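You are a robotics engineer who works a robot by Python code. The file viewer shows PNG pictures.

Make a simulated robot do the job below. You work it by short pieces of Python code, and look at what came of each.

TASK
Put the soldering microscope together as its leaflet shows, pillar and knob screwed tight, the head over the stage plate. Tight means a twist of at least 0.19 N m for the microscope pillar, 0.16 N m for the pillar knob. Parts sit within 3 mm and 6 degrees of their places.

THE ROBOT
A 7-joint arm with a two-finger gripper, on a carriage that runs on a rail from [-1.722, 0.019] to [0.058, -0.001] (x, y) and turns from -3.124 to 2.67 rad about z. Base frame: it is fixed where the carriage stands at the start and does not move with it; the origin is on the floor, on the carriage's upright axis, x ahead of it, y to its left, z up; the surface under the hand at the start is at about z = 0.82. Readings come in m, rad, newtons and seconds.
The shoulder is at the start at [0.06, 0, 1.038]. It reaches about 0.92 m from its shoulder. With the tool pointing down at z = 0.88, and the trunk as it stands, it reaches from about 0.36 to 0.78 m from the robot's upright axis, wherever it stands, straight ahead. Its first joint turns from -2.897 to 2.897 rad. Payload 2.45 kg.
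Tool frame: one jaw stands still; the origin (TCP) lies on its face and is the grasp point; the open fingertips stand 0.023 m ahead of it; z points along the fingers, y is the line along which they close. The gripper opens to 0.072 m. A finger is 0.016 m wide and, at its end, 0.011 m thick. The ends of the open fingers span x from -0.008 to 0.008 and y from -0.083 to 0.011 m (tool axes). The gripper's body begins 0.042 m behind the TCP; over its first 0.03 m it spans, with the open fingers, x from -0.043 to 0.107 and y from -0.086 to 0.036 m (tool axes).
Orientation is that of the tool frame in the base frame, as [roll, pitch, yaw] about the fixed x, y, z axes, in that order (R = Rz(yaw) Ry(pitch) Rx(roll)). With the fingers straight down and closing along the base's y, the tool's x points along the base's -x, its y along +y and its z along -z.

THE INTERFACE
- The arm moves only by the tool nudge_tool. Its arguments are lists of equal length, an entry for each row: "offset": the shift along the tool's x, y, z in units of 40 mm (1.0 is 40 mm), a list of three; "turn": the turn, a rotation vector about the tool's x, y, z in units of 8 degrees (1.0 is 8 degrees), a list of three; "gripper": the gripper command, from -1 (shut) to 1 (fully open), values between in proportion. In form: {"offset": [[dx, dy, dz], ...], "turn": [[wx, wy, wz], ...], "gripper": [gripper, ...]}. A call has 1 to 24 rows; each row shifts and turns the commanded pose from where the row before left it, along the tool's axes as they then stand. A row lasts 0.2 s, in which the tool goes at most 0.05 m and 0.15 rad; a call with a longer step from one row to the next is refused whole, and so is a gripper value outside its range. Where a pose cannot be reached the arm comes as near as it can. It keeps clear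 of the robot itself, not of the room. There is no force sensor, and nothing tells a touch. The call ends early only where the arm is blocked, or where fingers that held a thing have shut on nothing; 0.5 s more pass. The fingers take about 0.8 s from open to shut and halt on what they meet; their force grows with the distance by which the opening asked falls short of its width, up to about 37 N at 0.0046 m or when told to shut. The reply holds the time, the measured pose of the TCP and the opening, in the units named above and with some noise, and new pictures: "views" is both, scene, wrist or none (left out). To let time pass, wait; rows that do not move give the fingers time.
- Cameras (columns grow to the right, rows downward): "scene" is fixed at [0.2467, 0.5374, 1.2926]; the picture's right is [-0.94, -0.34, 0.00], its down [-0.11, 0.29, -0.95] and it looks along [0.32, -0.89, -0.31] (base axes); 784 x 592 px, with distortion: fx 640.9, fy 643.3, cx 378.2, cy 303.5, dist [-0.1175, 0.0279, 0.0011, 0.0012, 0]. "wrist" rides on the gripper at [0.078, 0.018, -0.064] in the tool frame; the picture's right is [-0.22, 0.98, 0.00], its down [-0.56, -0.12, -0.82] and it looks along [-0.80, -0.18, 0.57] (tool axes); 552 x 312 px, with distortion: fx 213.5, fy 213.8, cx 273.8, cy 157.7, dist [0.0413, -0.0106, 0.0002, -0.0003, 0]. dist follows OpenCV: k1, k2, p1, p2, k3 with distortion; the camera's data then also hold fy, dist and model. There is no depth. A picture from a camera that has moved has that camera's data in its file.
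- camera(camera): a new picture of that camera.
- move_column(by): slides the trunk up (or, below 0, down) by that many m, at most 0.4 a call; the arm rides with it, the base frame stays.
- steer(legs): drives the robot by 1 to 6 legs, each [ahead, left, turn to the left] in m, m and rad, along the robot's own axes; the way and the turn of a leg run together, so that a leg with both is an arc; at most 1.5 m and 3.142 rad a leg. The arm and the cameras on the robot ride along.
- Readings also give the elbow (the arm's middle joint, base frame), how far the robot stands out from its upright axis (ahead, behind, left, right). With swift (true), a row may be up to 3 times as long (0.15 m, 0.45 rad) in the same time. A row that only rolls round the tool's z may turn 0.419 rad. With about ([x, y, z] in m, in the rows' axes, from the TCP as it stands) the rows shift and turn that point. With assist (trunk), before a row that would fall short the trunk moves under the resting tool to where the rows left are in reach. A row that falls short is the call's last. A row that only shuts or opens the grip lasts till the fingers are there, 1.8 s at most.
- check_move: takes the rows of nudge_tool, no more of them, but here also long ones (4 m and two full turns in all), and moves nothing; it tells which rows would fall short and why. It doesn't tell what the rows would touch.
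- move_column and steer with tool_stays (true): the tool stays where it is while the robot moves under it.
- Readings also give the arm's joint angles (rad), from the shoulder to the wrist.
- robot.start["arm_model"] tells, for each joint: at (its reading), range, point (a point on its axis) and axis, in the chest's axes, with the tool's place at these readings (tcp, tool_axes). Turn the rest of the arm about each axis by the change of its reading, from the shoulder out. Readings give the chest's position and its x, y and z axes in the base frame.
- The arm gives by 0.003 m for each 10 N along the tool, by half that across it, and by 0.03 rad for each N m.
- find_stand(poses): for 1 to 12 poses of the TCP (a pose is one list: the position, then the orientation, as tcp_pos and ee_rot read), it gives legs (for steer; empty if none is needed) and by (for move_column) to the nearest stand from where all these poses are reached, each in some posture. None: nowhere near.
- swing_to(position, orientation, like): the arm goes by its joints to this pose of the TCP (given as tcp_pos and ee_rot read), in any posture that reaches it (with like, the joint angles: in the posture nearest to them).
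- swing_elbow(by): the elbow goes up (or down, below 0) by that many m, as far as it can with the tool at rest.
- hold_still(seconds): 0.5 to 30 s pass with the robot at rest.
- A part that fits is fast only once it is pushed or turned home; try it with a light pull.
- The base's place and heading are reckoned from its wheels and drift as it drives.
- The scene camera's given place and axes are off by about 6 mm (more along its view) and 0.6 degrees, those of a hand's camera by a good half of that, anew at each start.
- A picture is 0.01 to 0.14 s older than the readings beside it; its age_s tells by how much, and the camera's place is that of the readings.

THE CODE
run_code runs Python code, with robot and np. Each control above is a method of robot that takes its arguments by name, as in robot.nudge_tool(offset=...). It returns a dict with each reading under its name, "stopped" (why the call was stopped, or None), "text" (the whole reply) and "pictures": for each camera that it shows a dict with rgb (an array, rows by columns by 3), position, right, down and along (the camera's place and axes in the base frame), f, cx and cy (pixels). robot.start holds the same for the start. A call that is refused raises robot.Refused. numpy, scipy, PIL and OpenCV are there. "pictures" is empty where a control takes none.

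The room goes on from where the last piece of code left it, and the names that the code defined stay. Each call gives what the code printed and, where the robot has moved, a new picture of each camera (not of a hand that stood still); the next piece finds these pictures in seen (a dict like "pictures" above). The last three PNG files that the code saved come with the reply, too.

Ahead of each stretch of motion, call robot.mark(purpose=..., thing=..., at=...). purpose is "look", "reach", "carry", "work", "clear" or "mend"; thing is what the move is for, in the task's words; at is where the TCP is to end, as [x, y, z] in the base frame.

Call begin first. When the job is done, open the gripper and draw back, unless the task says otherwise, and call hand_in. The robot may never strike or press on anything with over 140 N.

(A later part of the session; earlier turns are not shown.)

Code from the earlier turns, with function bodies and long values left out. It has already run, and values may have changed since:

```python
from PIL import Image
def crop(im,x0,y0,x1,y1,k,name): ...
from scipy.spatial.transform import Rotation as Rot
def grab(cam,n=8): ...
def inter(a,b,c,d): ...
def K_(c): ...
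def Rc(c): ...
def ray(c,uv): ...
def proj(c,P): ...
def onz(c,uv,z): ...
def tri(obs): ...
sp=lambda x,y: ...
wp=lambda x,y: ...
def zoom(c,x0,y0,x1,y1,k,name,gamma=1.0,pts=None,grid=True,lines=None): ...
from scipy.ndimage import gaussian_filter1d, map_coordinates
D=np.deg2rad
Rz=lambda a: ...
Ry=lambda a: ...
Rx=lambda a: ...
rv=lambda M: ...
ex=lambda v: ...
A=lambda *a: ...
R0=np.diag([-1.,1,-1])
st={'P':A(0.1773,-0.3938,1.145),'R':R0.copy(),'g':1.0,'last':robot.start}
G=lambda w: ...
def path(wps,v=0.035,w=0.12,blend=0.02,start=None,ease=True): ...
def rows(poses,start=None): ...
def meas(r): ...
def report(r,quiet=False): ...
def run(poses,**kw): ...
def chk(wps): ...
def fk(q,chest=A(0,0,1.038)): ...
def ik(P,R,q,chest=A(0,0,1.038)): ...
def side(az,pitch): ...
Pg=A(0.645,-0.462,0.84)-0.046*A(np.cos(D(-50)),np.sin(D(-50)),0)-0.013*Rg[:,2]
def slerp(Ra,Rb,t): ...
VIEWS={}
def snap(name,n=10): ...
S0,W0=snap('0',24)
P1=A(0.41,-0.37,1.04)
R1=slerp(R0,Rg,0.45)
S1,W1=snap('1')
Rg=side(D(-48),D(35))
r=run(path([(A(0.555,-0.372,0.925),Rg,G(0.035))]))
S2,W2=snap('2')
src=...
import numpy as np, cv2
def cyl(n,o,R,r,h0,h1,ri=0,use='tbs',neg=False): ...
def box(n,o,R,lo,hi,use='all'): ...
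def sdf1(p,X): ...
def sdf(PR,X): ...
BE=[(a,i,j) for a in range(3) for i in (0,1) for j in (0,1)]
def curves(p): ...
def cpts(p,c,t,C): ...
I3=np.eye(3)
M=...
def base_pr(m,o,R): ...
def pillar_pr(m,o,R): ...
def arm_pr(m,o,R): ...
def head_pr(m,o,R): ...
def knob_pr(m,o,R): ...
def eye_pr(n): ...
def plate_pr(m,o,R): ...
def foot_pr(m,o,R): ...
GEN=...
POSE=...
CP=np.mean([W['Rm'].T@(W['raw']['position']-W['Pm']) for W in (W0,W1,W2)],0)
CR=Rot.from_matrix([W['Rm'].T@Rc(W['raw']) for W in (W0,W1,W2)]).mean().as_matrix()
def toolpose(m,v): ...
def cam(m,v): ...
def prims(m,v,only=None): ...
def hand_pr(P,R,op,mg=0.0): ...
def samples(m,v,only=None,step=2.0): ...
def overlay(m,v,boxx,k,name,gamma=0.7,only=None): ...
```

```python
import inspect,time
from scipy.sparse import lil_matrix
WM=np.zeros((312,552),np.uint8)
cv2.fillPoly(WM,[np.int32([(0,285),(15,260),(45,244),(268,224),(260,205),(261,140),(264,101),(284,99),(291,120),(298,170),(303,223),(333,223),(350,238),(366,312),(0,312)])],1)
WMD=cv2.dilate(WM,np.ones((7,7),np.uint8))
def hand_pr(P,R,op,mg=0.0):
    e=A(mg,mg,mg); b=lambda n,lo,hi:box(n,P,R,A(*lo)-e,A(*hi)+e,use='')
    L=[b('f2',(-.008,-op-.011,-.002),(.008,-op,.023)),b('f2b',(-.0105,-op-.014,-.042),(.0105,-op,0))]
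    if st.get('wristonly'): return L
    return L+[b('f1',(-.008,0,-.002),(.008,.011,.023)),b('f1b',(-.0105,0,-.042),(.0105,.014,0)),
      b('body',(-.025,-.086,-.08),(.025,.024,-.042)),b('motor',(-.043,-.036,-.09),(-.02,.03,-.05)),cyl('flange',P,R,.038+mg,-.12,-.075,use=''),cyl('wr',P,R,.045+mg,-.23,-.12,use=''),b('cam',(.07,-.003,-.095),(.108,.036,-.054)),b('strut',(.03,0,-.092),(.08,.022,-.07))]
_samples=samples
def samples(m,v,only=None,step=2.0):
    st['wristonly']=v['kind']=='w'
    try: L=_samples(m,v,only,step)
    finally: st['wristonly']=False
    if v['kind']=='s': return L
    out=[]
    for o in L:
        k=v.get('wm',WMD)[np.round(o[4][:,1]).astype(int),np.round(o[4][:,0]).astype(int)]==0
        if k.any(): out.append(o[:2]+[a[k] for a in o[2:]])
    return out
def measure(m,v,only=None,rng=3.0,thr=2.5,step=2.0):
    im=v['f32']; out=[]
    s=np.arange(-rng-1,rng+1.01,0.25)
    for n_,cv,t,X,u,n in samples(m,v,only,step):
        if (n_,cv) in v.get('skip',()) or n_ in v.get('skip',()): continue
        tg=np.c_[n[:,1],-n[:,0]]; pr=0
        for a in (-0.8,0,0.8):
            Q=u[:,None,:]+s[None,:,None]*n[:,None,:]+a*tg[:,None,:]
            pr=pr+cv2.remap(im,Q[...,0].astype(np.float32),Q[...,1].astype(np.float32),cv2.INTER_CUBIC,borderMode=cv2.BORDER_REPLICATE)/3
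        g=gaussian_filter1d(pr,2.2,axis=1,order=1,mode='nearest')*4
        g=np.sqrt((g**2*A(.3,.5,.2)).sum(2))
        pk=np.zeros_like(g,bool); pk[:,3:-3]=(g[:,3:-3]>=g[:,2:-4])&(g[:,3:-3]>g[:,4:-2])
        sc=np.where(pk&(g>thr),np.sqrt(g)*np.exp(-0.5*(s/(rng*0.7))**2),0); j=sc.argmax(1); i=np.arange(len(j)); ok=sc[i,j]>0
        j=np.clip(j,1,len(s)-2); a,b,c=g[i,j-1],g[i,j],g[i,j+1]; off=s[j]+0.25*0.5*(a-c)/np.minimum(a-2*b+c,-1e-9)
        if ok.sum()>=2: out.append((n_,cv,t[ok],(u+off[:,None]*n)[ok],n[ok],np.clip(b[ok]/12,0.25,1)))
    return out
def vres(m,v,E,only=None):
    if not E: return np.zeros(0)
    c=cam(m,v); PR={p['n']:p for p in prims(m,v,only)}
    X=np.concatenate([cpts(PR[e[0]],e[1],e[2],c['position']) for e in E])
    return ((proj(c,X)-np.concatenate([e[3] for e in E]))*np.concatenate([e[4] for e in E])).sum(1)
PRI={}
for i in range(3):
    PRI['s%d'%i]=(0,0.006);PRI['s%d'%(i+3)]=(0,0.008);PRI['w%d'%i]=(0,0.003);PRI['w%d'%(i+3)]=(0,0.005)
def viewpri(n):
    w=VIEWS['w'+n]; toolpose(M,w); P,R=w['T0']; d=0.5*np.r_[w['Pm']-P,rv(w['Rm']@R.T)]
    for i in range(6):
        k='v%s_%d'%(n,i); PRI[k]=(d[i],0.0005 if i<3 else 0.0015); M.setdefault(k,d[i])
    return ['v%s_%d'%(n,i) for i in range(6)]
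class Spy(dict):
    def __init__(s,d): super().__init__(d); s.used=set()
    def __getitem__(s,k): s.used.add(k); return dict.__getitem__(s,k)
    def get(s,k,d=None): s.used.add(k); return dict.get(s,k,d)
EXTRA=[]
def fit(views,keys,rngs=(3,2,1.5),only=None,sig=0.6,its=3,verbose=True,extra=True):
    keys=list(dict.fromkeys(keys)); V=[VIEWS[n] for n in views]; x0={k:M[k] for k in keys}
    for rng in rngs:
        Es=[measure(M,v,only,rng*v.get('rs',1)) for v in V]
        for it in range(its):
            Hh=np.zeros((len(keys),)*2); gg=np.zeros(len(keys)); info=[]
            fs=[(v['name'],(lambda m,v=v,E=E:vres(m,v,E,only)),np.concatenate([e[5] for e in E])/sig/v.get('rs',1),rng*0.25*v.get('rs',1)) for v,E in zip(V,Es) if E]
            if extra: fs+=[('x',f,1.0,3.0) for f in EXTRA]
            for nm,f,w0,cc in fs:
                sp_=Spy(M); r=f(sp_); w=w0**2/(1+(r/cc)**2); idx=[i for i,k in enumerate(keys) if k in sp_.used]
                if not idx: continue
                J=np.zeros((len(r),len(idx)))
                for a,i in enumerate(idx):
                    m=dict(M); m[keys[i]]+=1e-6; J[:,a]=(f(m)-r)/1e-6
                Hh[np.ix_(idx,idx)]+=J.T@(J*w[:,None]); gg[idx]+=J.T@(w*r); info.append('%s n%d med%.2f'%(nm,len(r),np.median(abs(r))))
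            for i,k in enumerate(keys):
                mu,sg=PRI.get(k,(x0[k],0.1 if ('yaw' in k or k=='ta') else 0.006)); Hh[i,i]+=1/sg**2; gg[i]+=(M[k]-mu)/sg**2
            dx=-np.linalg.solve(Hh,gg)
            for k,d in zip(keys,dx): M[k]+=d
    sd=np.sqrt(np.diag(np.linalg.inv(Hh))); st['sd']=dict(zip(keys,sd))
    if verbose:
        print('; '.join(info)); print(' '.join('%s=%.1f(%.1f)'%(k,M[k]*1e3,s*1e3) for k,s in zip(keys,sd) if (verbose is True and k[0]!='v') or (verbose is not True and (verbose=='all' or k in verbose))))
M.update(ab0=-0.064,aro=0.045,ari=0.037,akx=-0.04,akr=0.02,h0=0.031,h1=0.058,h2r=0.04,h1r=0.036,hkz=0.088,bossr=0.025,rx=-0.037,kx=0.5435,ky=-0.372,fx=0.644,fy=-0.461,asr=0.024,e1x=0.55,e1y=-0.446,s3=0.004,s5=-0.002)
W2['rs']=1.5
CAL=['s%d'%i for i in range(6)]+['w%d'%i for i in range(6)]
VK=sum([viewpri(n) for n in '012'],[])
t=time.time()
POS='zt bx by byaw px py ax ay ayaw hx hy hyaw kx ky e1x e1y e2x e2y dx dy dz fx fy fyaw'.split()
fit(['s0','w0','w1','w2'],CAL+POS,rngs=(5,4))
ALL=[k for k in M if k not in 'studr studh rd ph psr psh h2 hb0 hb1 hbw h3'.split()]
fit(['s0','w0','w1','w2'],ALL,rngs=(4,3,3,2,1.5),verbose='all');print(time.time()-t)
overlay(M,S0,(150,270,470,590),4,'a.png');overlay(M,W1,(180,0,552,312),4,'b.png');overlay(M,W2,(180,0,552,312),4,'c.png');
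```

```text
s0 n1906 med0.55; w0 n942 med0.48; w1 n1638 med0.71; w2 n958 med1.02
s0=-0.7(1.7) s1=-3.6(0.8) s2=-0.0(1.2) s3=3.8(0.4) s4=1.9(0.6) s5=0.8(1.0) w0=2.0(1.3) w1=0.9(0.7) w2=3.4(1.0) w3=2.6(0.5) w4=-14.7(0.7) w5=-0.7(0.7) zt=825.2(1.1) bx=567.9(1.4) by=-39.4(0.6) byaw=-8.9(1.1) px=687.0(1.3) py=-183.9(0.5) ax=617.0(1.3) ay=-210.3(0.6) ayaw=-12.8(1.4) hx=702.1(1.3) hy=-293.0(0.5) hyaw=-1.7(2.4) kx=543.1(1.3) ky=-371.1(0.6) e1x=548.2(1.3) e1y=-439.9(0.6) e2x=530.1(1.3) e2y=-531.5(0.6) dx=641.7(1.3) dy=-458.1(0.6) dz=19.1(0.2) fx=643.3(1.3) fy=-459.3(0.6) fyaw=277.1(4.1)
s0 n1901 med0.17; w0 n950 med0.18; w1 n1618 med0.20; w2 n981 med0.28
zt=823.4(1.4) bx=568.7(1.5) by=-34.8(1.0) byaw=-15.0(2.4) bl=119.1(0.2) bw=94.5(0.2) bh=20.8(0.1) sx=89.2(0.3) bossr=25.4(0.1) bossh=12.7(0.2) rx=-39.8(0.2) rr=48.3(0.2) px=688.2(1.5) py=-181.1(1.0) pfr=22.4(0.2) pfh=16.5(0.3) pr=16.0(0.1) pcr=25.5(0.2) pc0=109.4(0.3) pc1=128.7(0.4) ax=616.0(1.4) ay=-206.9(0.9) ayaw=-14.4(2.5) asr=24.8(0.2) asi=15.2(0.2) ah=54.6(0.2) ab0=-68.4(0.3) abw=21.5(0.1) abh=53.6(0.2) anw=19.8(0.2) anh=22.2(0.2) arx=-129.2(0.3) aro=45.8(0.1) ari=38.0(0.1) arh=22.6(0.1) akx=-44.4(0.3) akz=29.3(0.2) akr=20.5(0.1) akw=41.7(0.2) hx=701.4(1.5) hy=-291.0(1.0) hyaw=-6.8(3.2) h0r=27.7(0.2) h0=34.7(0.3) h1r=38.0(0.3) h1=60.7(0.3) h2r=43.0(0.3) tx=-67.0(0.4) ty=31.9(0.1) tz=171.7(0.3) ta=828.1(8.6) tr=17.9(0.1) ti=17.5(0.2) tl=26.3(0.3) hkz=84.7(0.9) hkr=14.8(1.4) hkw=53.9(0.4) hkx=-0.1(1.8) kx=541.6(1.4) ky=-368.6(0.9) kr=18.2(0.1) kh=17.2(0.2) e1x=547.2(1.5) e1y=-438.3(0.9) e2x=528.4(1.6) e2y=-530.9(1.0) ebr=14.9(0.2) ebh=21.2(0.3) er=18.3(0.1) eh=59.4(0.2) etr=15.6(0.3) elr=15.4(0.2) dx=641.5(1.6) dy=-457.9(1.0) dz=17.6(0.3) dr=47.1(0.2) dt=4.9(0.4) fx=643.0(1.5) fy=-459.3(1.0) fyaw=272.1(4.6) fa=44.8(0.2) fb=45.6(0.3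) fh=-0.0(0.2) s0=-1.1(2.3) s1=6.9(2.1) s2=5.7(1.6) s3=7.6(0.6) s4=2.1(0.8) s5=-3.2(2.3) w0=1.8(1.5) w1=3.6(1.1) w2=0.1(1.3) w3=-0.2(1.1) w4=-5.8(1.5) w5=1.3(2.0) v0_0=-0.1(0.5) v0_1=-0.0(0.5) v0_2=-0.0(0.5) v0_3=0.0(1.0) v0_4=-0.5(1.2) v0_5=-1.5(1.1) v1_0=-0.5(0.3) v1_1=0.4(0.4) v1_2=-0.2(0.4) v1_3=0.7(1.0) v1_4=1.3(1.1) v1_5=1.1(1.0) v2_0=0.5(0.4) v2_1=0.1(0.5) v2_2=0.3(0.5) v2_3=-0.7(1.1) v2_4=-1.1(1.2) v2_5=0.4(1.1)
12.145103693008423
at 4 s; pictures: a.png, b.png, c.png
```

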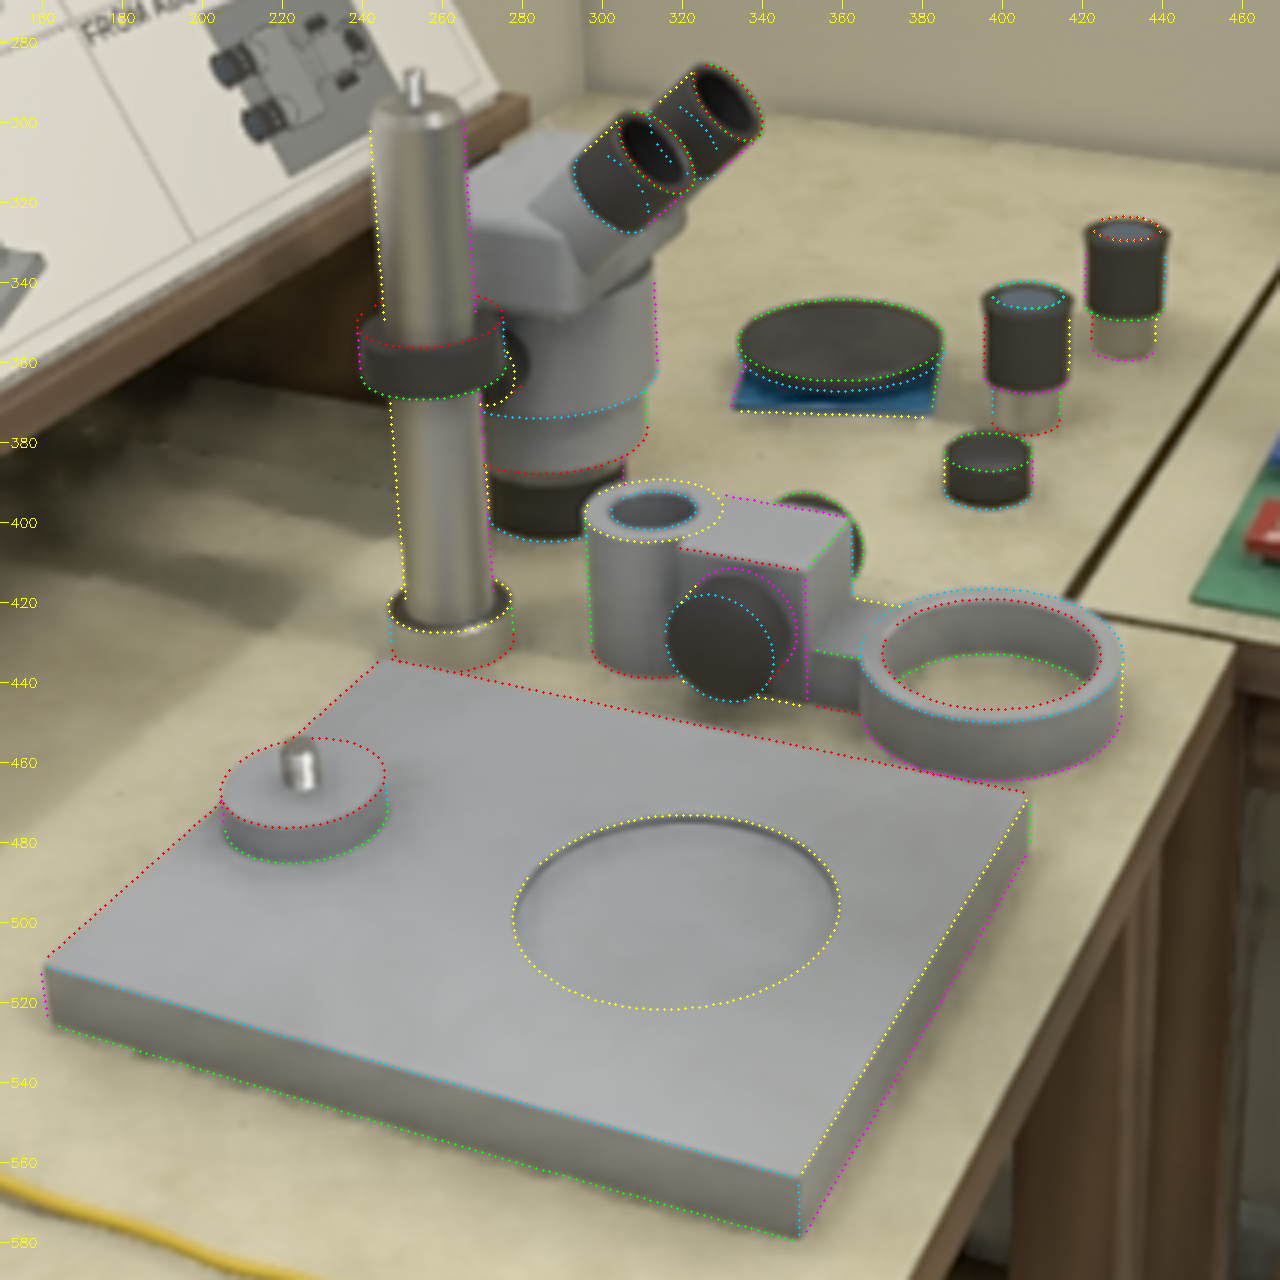

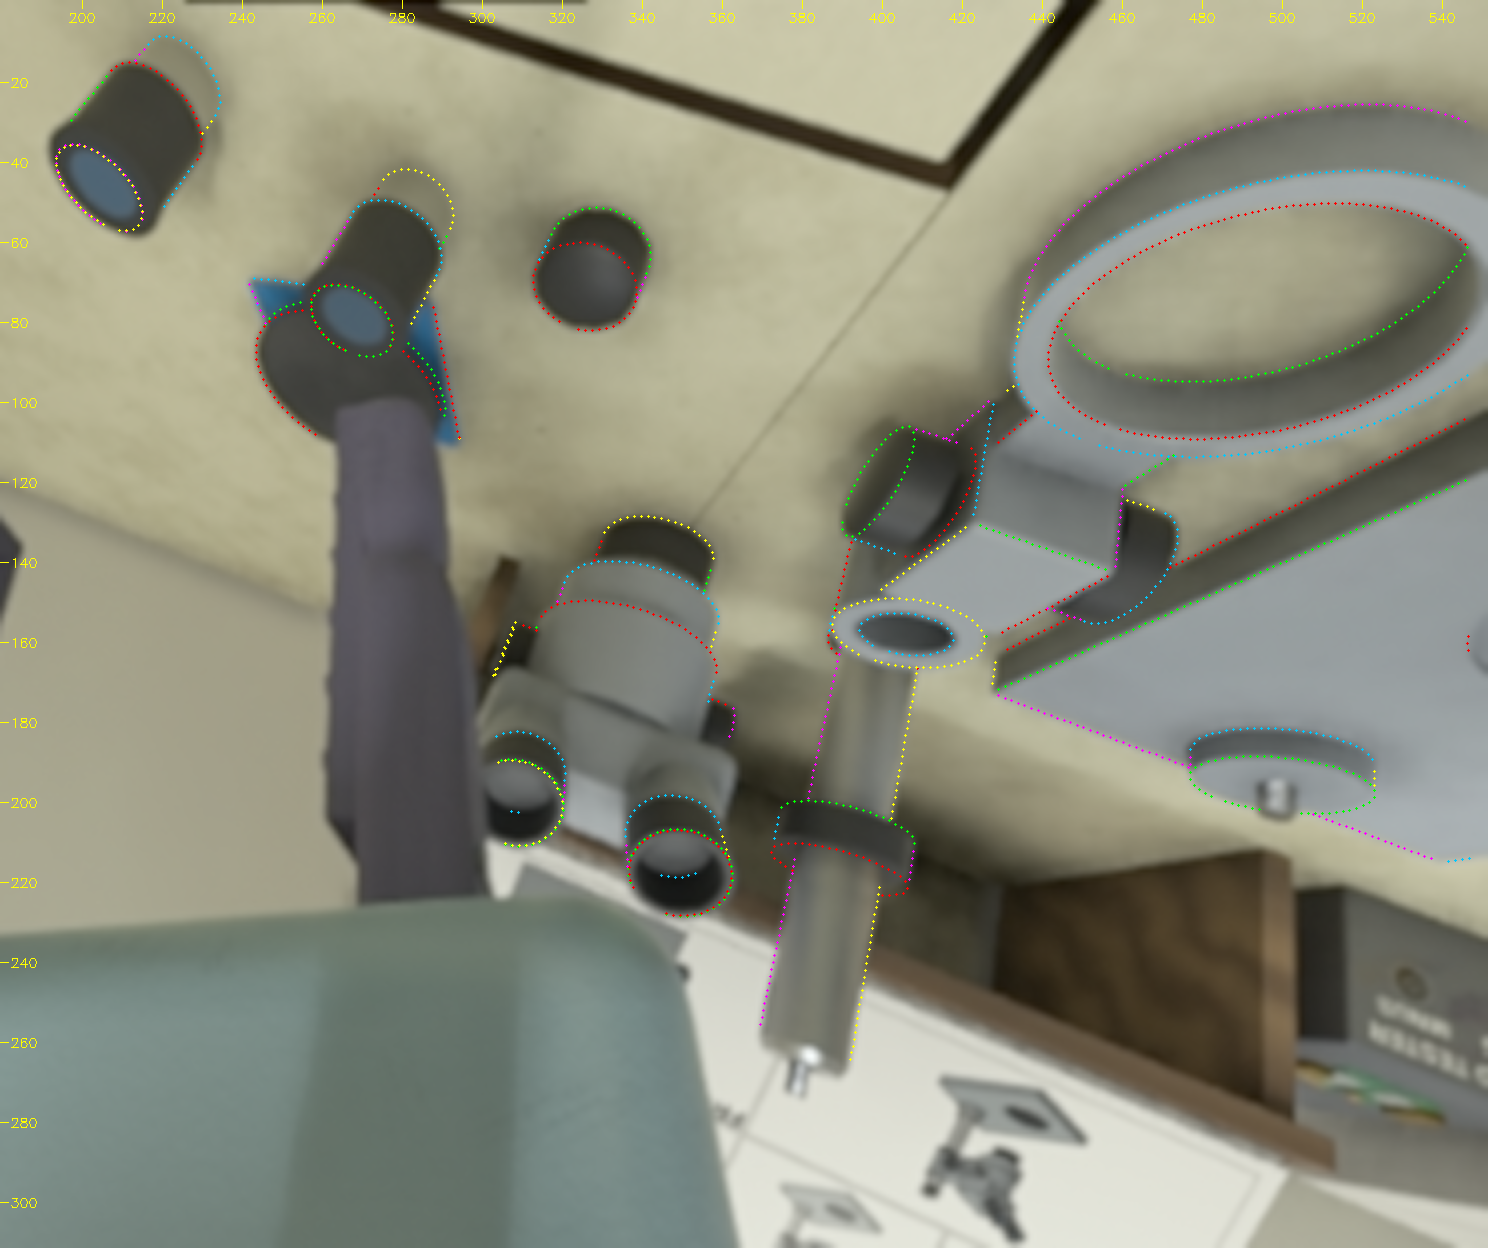

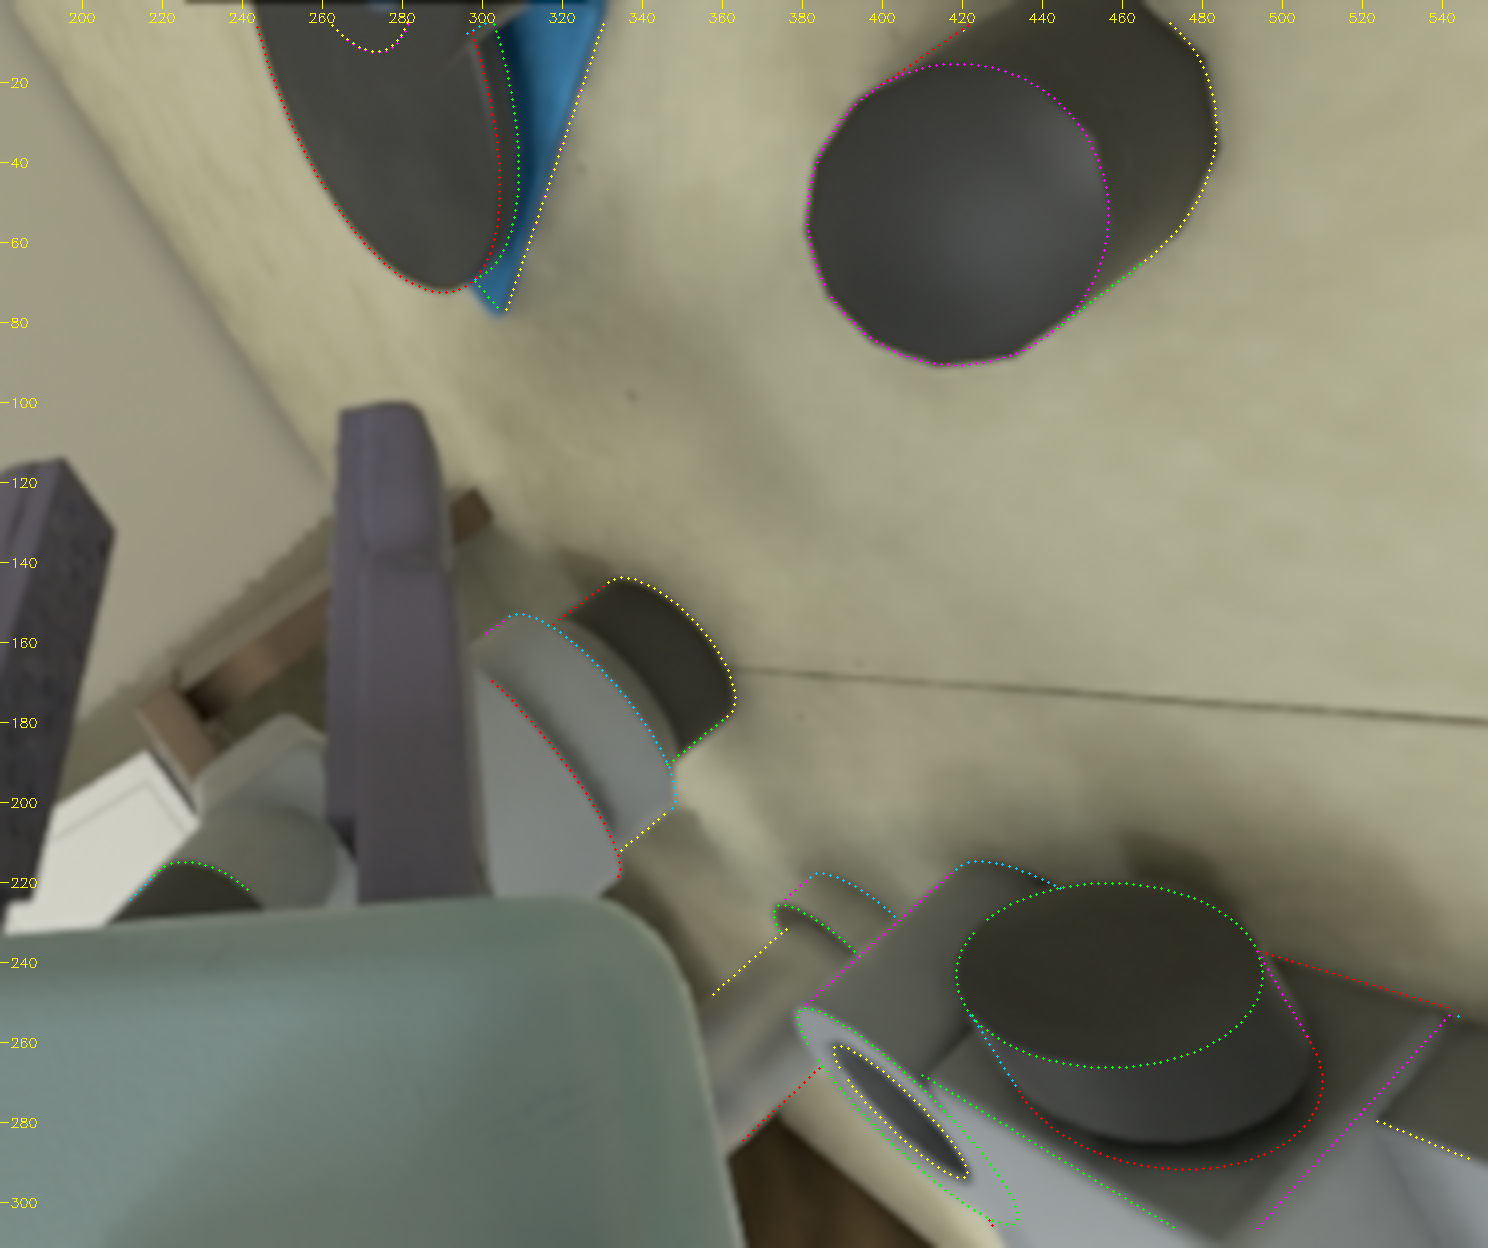

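```python
def lin(v):
    if 'lin' not in v: v['lin']=((np.clip(v['f32'],0,255)/255)**2.2).astype(np.float32)
    return v['lin']
def measure(m,v,only=None,rng=3.0,thr=2.5,step=2.0):
    im=lin(v); out=[]
    s=np.arange(-rng-1.5,rng+1.51,0.25)
    for n_,cv,t,X,u,n in samples(m,v,only,step):
        if (n_,cv) in v.get('skip',()) or n_ in v.get('skip',()): continue
        tg=np.c_[n[:,1],-n[:,0]]; pr=0
        for a in (-0.8,0,0.8):
            Q=u[:,None,:]+s[None,:,None]*n[:,None,:]+a*tg[:,None,:]
            pr=pr+cv2.remap(im,Q[...,0].astype(np.float32),Q[...,1].astype(np.float32),cv2.INTER_LANCZOS4,borderMode=cv2.BORDER_REPLICATE)/3
        g=gaussian_filter1d(pr,2.0,axis=1,order=1,mode='nearest')*4
        g=np.sqrt((g**2*A(.3,.5,.2)).sum(2)); gg=g*255/2.2*np.maximum(pr@A(.3,.5,.2),0.003)**(1/2.2-1)
        pk=np.zeros_like(g,bool); pk[:,5:-5]=(g[:,5:-5]>=g[:,4:-6])&(g[:,5:-5]>g[:,6:-4])
        sc=np.where(pk&(gg>thr),np.sqrt(gg)*np.exp(-0.5*(s/(rng*0.7))**2),0); j=sc.argmax(1); i=np.arange(len(j)); ok=sc[i,j]>0
        j=np.clip(j,1,len(s)-2); a,b,c=g[i,j-1],g[i,j],g[i,j+1]; off=s[j]+0.25*0.5*(a-c)/np.minimum(a-2*b+c,-1e-12)
        if ok.sum()>=2: out.append((n_,cv,t[ok],(u+off[:,None]*n)[ok],n[ok],np.clip(gg[i,j][ok]/12,0.25,1)))
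    return out
def eye_pr(n):
    return lambda m,o,R:[cyl(n+'barrel',o,R,m['ebr'],0,m['ebh'],use='bs'),cyl(n+'body',o,R,m['er'],m['ebh'],m['eh']-0.008,use='bs'),cyl(n+'fl',o,R,m['er']+0.0005,m['eh']-0.008,m['eh'],use=''),cyl(n+'top',o,R,m['etr'],m['eh']-0.001,m['eh'],use='t'),cyl(n+'lens',o,R,m['elr'],m['eh']-0.001,m['elh'],use='t')]
GEN.update(e1=eye_pr('e1'),e2=eye_pr('e2'))
def arm_pr(m,o,R):
    Rk=R@Rx(-np.pi/2); ok=o+R@A(m['akx'],0,m['akz'])
    return [cyl('asleeve',o,R,m['asr'],0,m['ah'],m['asi'],use='tbsi'),box('ablock',o,R,(m['ab0'],-m['abw'],0),(-0.0165,m['abw'],m['abh']),use=[e for e in BE if not(e[0]>0 and e[1]==1)]),
      box('aneck',o,R,(m['arx']+m['ari']+0.001,-m['anw'],0),(m['ab0'],m['anw'],m['anh']),use=BE[:4]),cyl('aring',o+R@A(m['arx'],0,0),R,m['aro'],0,m['arh'],m['ari'],use='tbsij'),
      cyl('aknob1',ok,Rk,m['akr'],m['ak0'],m['akw']),cyl('aknob2',ok,Rk,m['akr'],-m['akw'],-m['ak0'])]
GEN['arm']=arm_pr
M.update(ti=0.015,tr=0.0185,etr=0.021,elr=0.0135,eh=0.057,elh=0.059,ak0=0.024,fh=0.002,hkr=0.019,hkz=0.088)
ALL=[k for k in M if k not in 'studr studh rd ph psr psh h2 hb0 hb1 hbw h3'.split()]
fit(['s0','w0','w1','w2'],ALL,rngs=(1.5,1.5,1.2,1.2))
ims=[]
for W in (W0,W1,W2):
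    c=cam(M,W);P,R=toolpose(M,W);op=W['open']
    pts=proj(c,P+np.array([(sx*.008,y,z) for sx in(1,-1) for y in (0,-op) for z in(.023,0,-.023)])@R.T)
    ims.append(zoom(W,70,90,310,240,3,None,0.6,pts=pts))
Image.fromarray(np.vstack(ims)).save('a.png')
zoom(W2,140,90,310,240,8,'b.png',0.6,pts=pts)
ims=[]
for S in (S0,S1):
    c=cam(M,S);P,R=toolpose(M,S);op=S['open'];u=proj(c,P)
    pts=proj(c,P+np.array([(sx*.008,y,z) for sx in(1,-1) for y in (0.011,0,-op) for z in(.023,)])@R.T)
    ims.append(zoom(S,int(u[0])-35,int(u[1])-60,int(u[0])+35,int(u[1])+30,10,None,0.6,pts=pts))
Image.fromarray(np.hstack(ims)).save('c.png')
```

```text
s0 n1823 med0.14; w0 n917 med0.12; w1 n1561 med0.14; w2 n953 med0.19
zt=822.8(1.4) bx=568.7(1.5) by=-34.2(1.0) byaw=-12.8(2.4) bl=119.2(0.2) bw=94.4(0.2) bh=21.5(0.1) sx=88.7(0.3) bossr=25.6(0.2) bossh=13.1(0.2) rx=-40.0(0.2) rr=48.4(0.2) px=688.6(1.5) py=-180.6(1.0) pfr=22.8(0.2) pfh=16.8(0.3) pr=15.9(0.1) pcr=25.3(0.3) pc0=109.5(0.3) pc1=129.7(0.4) ax=616.3(1.4) ay=-206.5(0.9) ayaw=-13.0(2.5) asr=24.8(0.2) asi=16.3(0.2) ah=55.2(0.2) ab0=-69.2(0.3) abw=20.7(0.1) abh=54.8(0.2) anw=19.5(0.2) anh=23.0(0.2) arx=-129.5(0.3) aro=45.7(0.1) ari=38.5(0.1) arh=23.5(0.1) akx=-44.5(0.3) akz=29.6(0.2) akr=20.8(0.1) akw=42.0(0.2) hx=701.8(1.5) hy=-290.5(1.0) hyaw=-9.6(3.3) h0r=28.3(0.2) h0=35.4(0.2) h1r=38.1(0.3) h1=61.5(0.3) h2r=43.1(0.3) tx=-66.6(0.4) ty=31.9(0.1) tz=173.3(0.4) ta=796.0(9.0) tr=18.6(0.1) ti=17.5(0.2) tl=26.7(0.3) hkz=90.4(1.0) hkr=18.9(1.6) hkw=53.1(0.4) hkx=-2.5(1.8) kx=542.4(1.4) ky=-368.4(0.9) kr=18.5(0.1) kh=17.6(0.2) e1x=547.8(1.5) e1y=-438.2(0.9) e2x=529.2(1.6) e2y=-531.0(1.0) ebr=14.8(0.2) ebh=21.4(0.3) er=18.9(0.1) eh=57.2(0.3) etr=20.6(0.2) elr=15.5(0.3) dx=642.7(1.6) dy=-458.2(1.0) dz=18.1(0.3) dr=47.6(0.2) dt=4.6(0.5) fx=644.0(1.5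) fy=-459.6(1.0) fyaw=276.6(4.6) fa=45.5(0.2) fb=46.2(0.3) fh=-0.0(0.2) s0=-2.6(2.3) s1=7.6(2.1) s2=7.2(1.6) s3=8.4(0.6) s4=2.6(0.8) s5=-1.3(2.3) w0=1.6(1.5) w1=3.2(1.1) w2=-0.0(1.3) w3=-0.3(1.1) w4=-6.2(1.5) w5=-0.5(2.0) elh=60.5(0.3) ak0=27.2(0.2)
at 4 s; pictures: a.png, b.png, c.png
```

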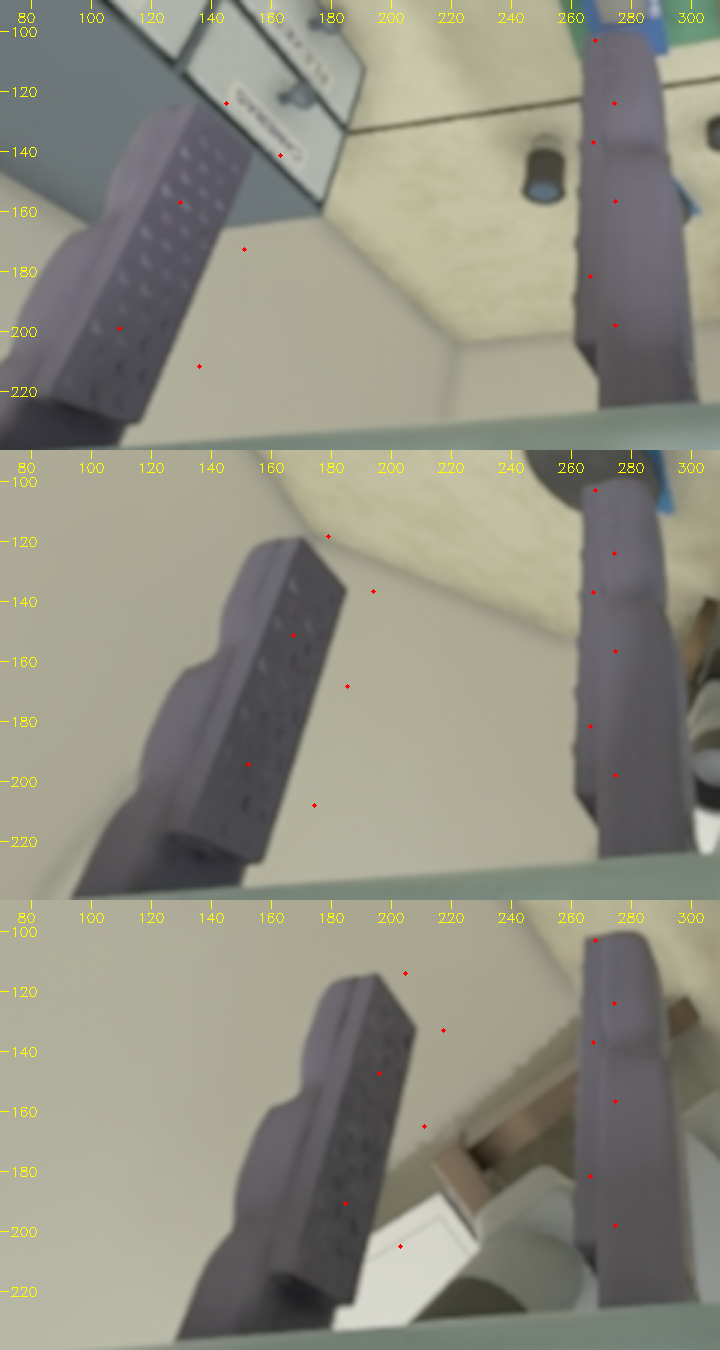

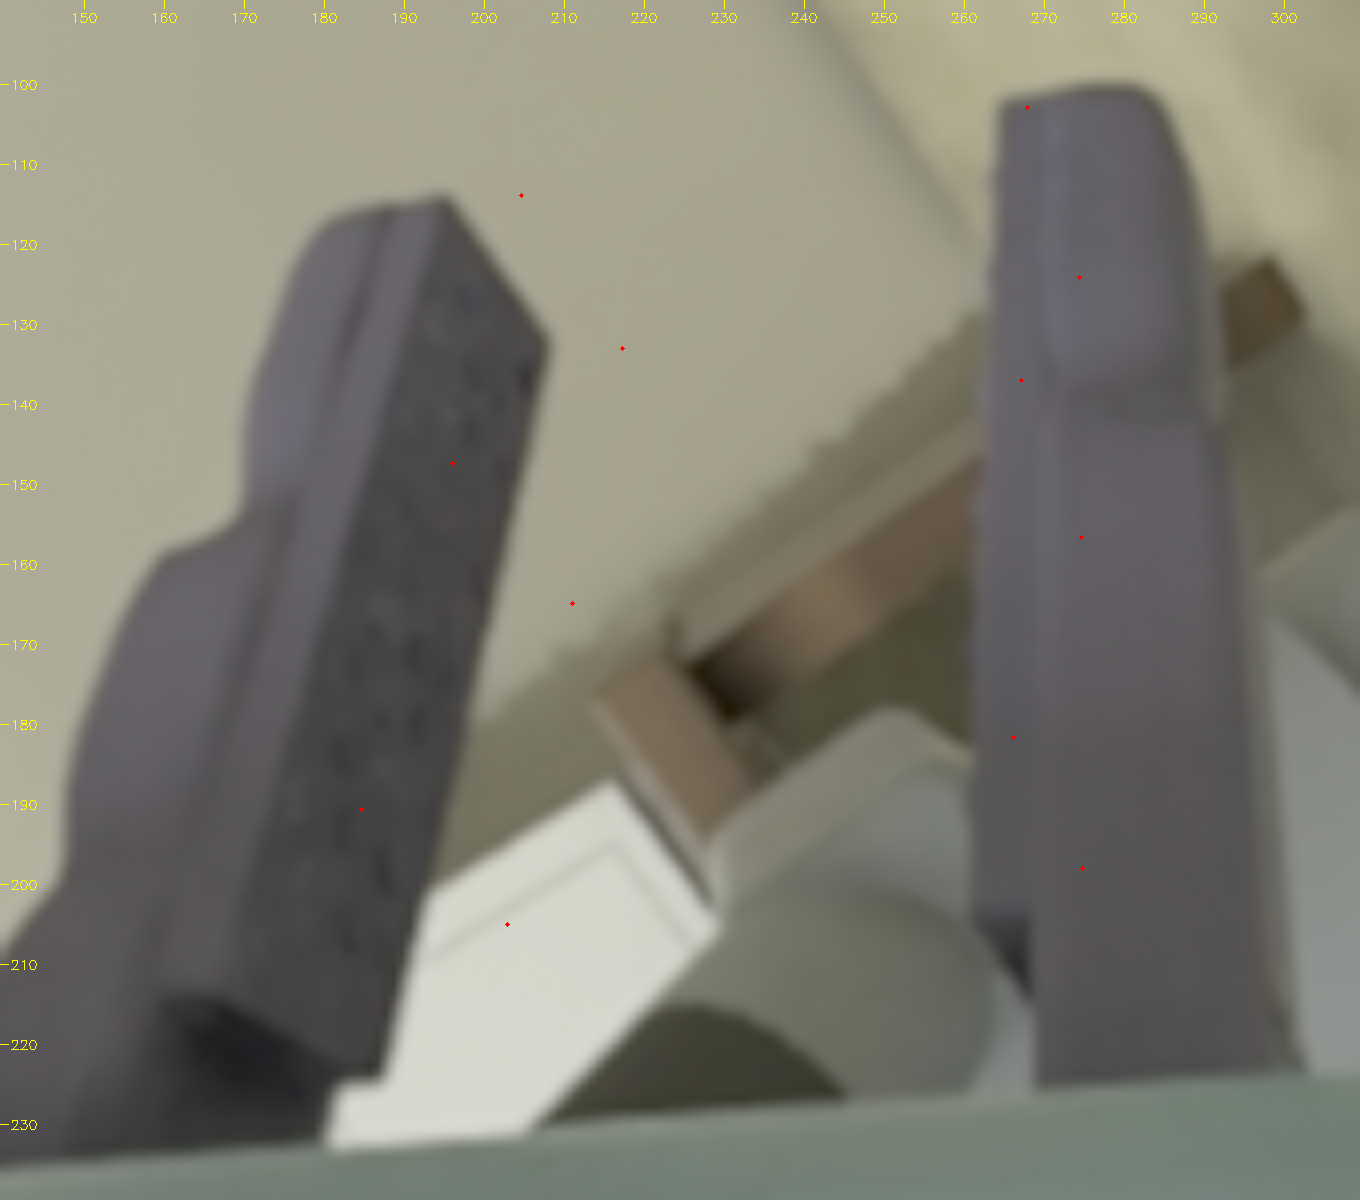

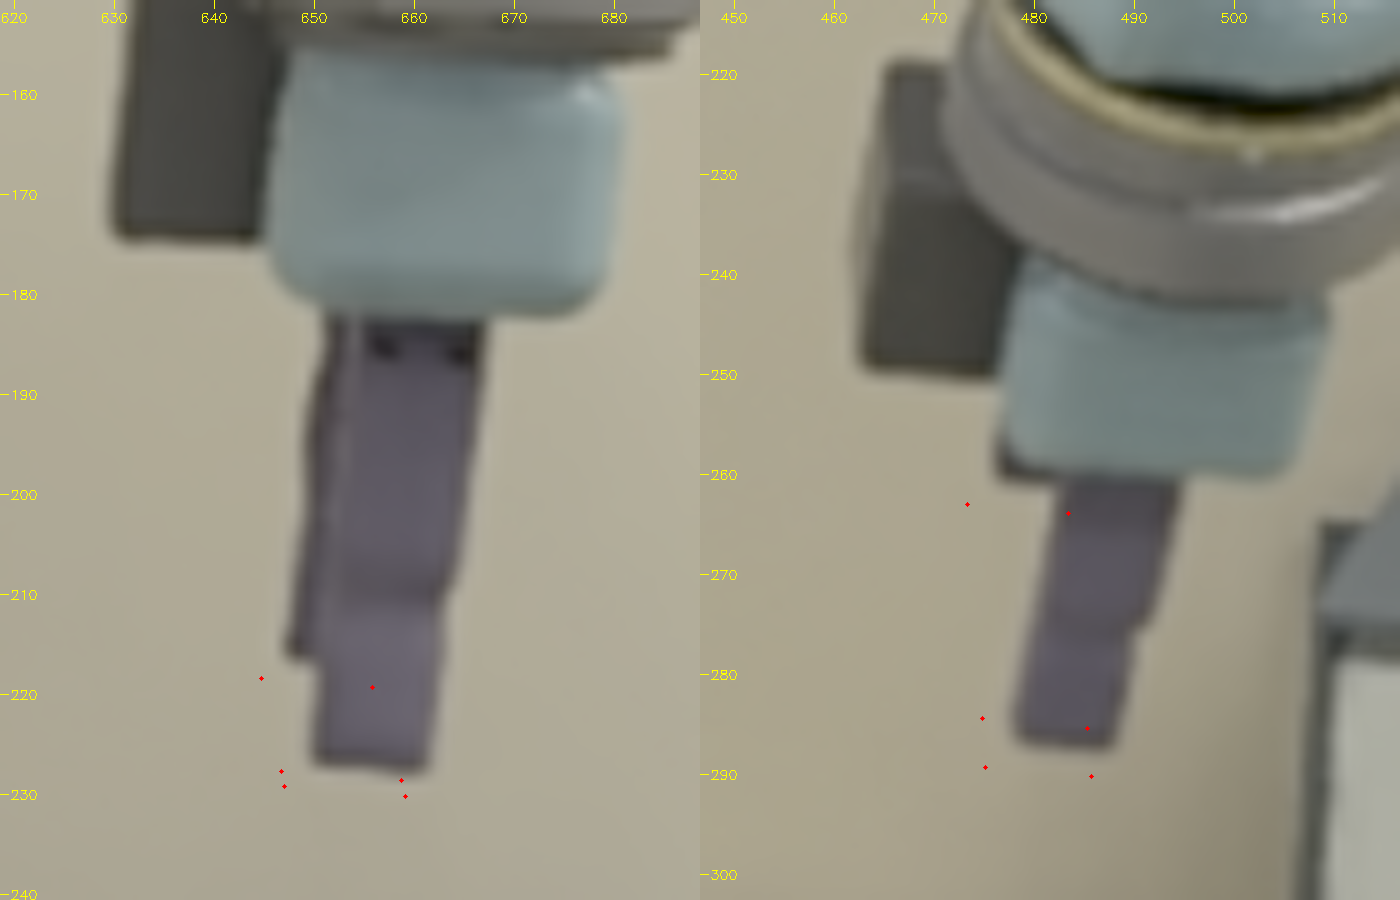

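```python
M.update(fo=0.002,fw=0.008,ftz=0.023,fy0=0.0)
PRI.update(fo=(0,0.003),fw=(0.008,0.0003),ftz=(0.023,0.0003),fy0=(0,0.0005))
FP=[('w2',1,'f',(264.5,102.2)),('w2',1,'m',(195.3,113.8)),('w2',-1,'m',(208.6,132.0)),('w1',1,'m',(170.3,118.7)),('w1',-1,'m',(185.3,136.3)),('w0',1,'m',(134.7,124)),('w0',-1,'m',(153.7,139.7)),
('s0',-1,'o',(649.7,227.3)),('s0',1,'o',(661.6,228.0)),('s1',-1,'o',(477.7,287)),('s1',1,'o',(488.3,287.8))]
def fpres(m):
    r=[]
    for vn,sx,k,uv in FP:
        v=VIEWS[vn];P,R=toolpose(m,v)
        y={'f':m['fy0'],'m':-v['open']-m['fo'],'o':0.006}[k]
        r+=list((proj(cam(m,v),P+R@A(sx*m['fw'],y,m['ftz']))-uv)/0.5)
    return np.array(r)
EXTRA[:]=[fpres]
M.update(ti=0.015,fh=0.002)
FIX='studr studh rd ph psr psh h2 hb0 hb1 hbw h3 ti fh'.split()
ALL=[k for k in M if k not in FIX]
fit(['s0','w0','w1','w2'],ALL,rngs=(1.5,1.5,1.2,1.2),verbose='all')
print(np.round(fpres(M).reshape(-1,2)*.5,1).tolist(),CP)
zoom(W2,230,0,350,90,11,'b.png',0.5);
```

```text
s0 n1798 med0.14; w0 n912 med0.13; w1 n1521 med0.14; w2 n957 med0.21; x n22 med0.60
zt=821.4(0.6) bx=571.4(0.8) by=-33.6(0.8) byaw=-11.2(1.7) bl=119.2(0.2) bw=94.3(0.2) bh=21.5(0.1) sx=88.7(0.3) bossr=25.5(0.2) bossh=13.1(0.2) rx=-40.0(0.2) rr=48.4(0.2) px=691.4(0.8) py=-179.6(0.7) pfr=22.8(0.2) pfh=16.8(0.3) pr=15.9(0.1) pcr=25.3(0.3) pc0=109.5(0.3) pc1=129.7(0.4) ax=619.2(0.7) ay=-205.6(0.6) ayaw=-11.4(1.9) asr=24.7(0.1) asi=16.3(0.2) ah=55.2(0.2) ab0=-69.5(0.3) abw=20.7(0.1) abh=54.8(0.2) anw=19.5(0.2) anh=23.0(0.2) arx=-129.4(0.3) aro=45.6(0.1) ari=38.5(0.1) arh=23.5(0.1) akx=-44.5(0.3) akz=29.6(0.2) akr=20.8(0.1) akw=41.9(0.2) hx=704.7(0.8) hy=-289.4(0.6) hyaw=-14.0(3.0) h0r=28.2(0.2) h0=35.4(0.2) h1r=38.0(0.3) h1=61.4(0.2) h2r=43.0(0.3) tx=-65.6(0.4) ty=32.0(0.1) tz=172.7(0.3) ta=779.8(9.4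) tr=18.8(0.1) tl=25.6(0.3) hkz=90.2(0.9) hkr=18.0(1.6) hkw=52.8(0.4) hkx=-4.0(1.8) kx=545.4(0.6) ky=-367.4(0.5) kr=18.5(0.1) kh=17.6(0.2) e1x=550.9(0.6) e1y=-437.1(0.5) e2x=532.5(0.6) e2y=-529.9(0.6) ebr=14.8(0.2) ebh=21.4(0.3) er=18.9(0.1) eh=57.0(0.3) etr=20.6(0.2) elr=15.6(0.3) dx=645.9(0.8) dy=-457.1(0.6) dz=18.0(0.3) dr=47.6(0.2) dt=4.5(0.5) fx=646.5(0.8) fy=-457.4(0.7) fyaw=281.6(5.2) fa=45.4(0.3) fb=45.4(0.4) s0=-0.6(1.7) s1=7.3(1.8) s2=6.0(0.9) s3=8.9(0.6) s4=2.8(0.7) s5=0.2(1.7) w0=-1.5(0.3) w1=3.9(0.5) w2=2.1(0.4) w3=0.1(1.0) w4=-7.3(1.2) w5=-0.8(1.5) v0_0=-0.1(0.4) v0_1=0.0(0.4) v0_2=-0.1(0.4) v0_3=-0.4(1.0) v0_4=-0.3(1.1) v0_5=-0.9(1.0) v1_0=-0.7(0.3) v1_1=0.4(0.3) v1_2=-0.2(0.3) v1_3=0.9(0.9) v1_4=0.9(1.1) v1_5=1.3(1.0) v2_0=0.5(0.4) v2_1=0.0(0.4) v2_2=0.4(0.4) v2_3=-0.3(1.1) v2_4=-0.7(1.2) v2_5=-0.1(1.1) elh=60.4(0.3) ak0=27.1(0.2) fo=2.7(0.5) fw=7.6(0.1) ftz=23.0(0.3) fy0=-0.3(0.4)
[[0.1, -0.3], [0.4, -0.0], [0.3, 0.4], [-0.6, -0.6], [-0.1, -0.3], [0.3, -0.1], [-0.2, 1.1], [0.1, 0.1], [-0.3, 0.4], [-0.2, -0.7], [-0.8, -0.6]] [ 0.0789  0.0159 -0.0635]
at 4 s; pictures: b.png
```

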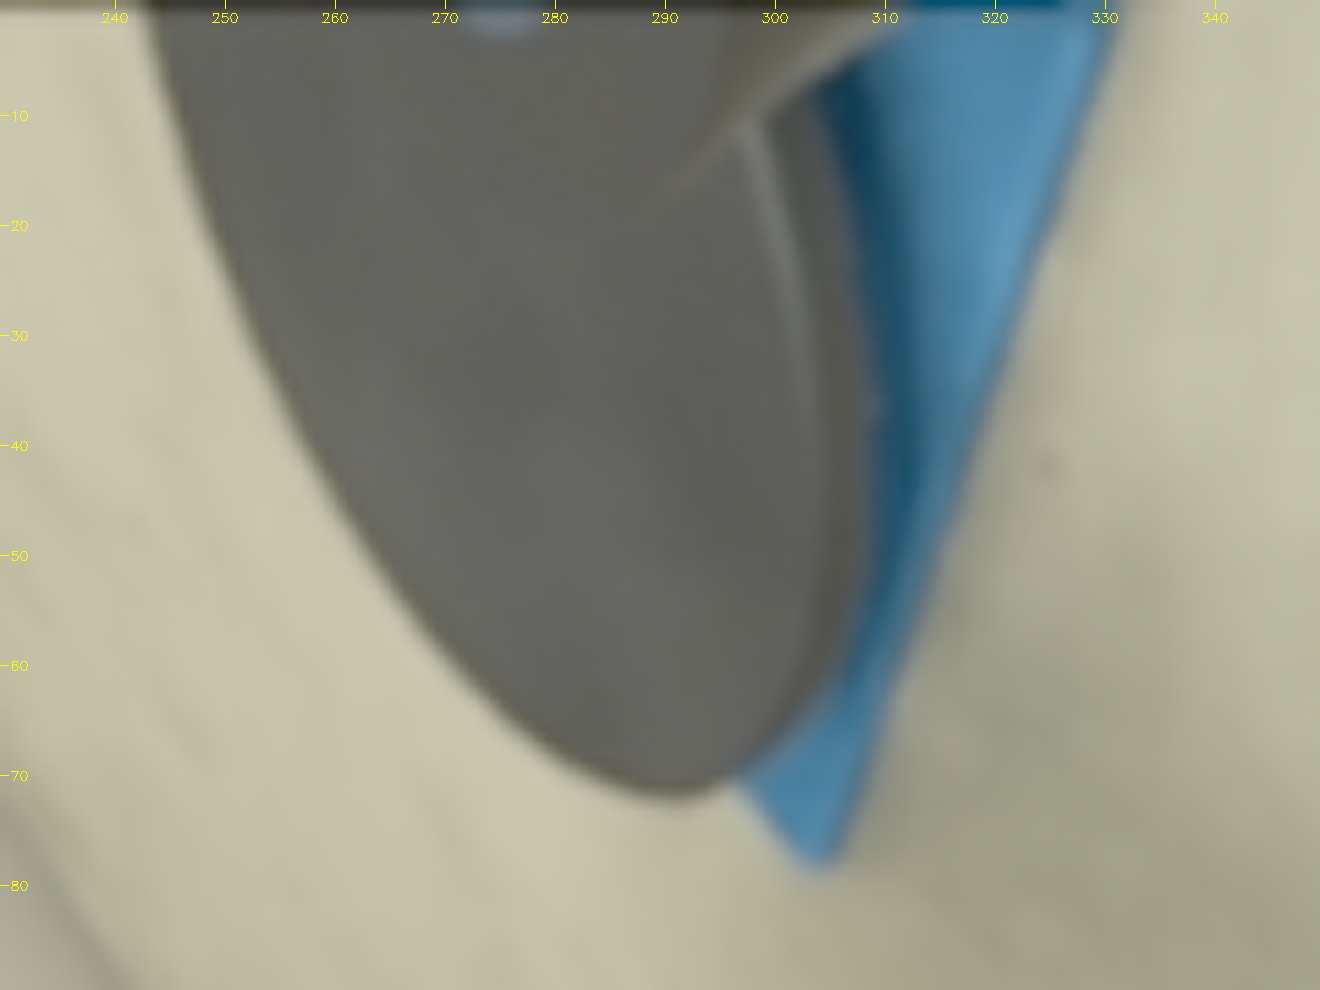

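```python
def ortho(v,ctr,half,z,n=700,gamma=0.6,m=None):
    c=cam(m or M,v); a=np.linspace(half,-half,n); X,Y=np.meshgrid(a,a,indexing='ij')
    P=np.c_[ctr[0]+X.ravel(),ctr[1]+Y.ravel(),np.full(n*n,z)]
    u=proj(c,P).reshape(n,n,2).astype(np.float32)
    im=cv2.remap(v['f32'],u[...,0],u[...,1],cv2.INTER_CUBIC)
    return (255*(np.clip(im,0,255)/255)**gamma).astype(np.uint8)
ims=[]
for v in (S0,W1,W2):
    im=ortho(v,(M['dx'],M['dy']),0.07,M['zt']+0.0015,n=560,gamma=0.5)
    for r_ in (30,40,47.5): 
        for a in np.arange(0,6.28,0.1): cv2.circle(im,(int(280+r_*4*np.cos(a)),int(280+r_*4*np.sin(a))),1,(255,255,0),-1)
    ims.append(im)
Image.fromarray(np.hstack(ims)).save('a.png')
```

```text
at 4 s; pictures: a.png
```

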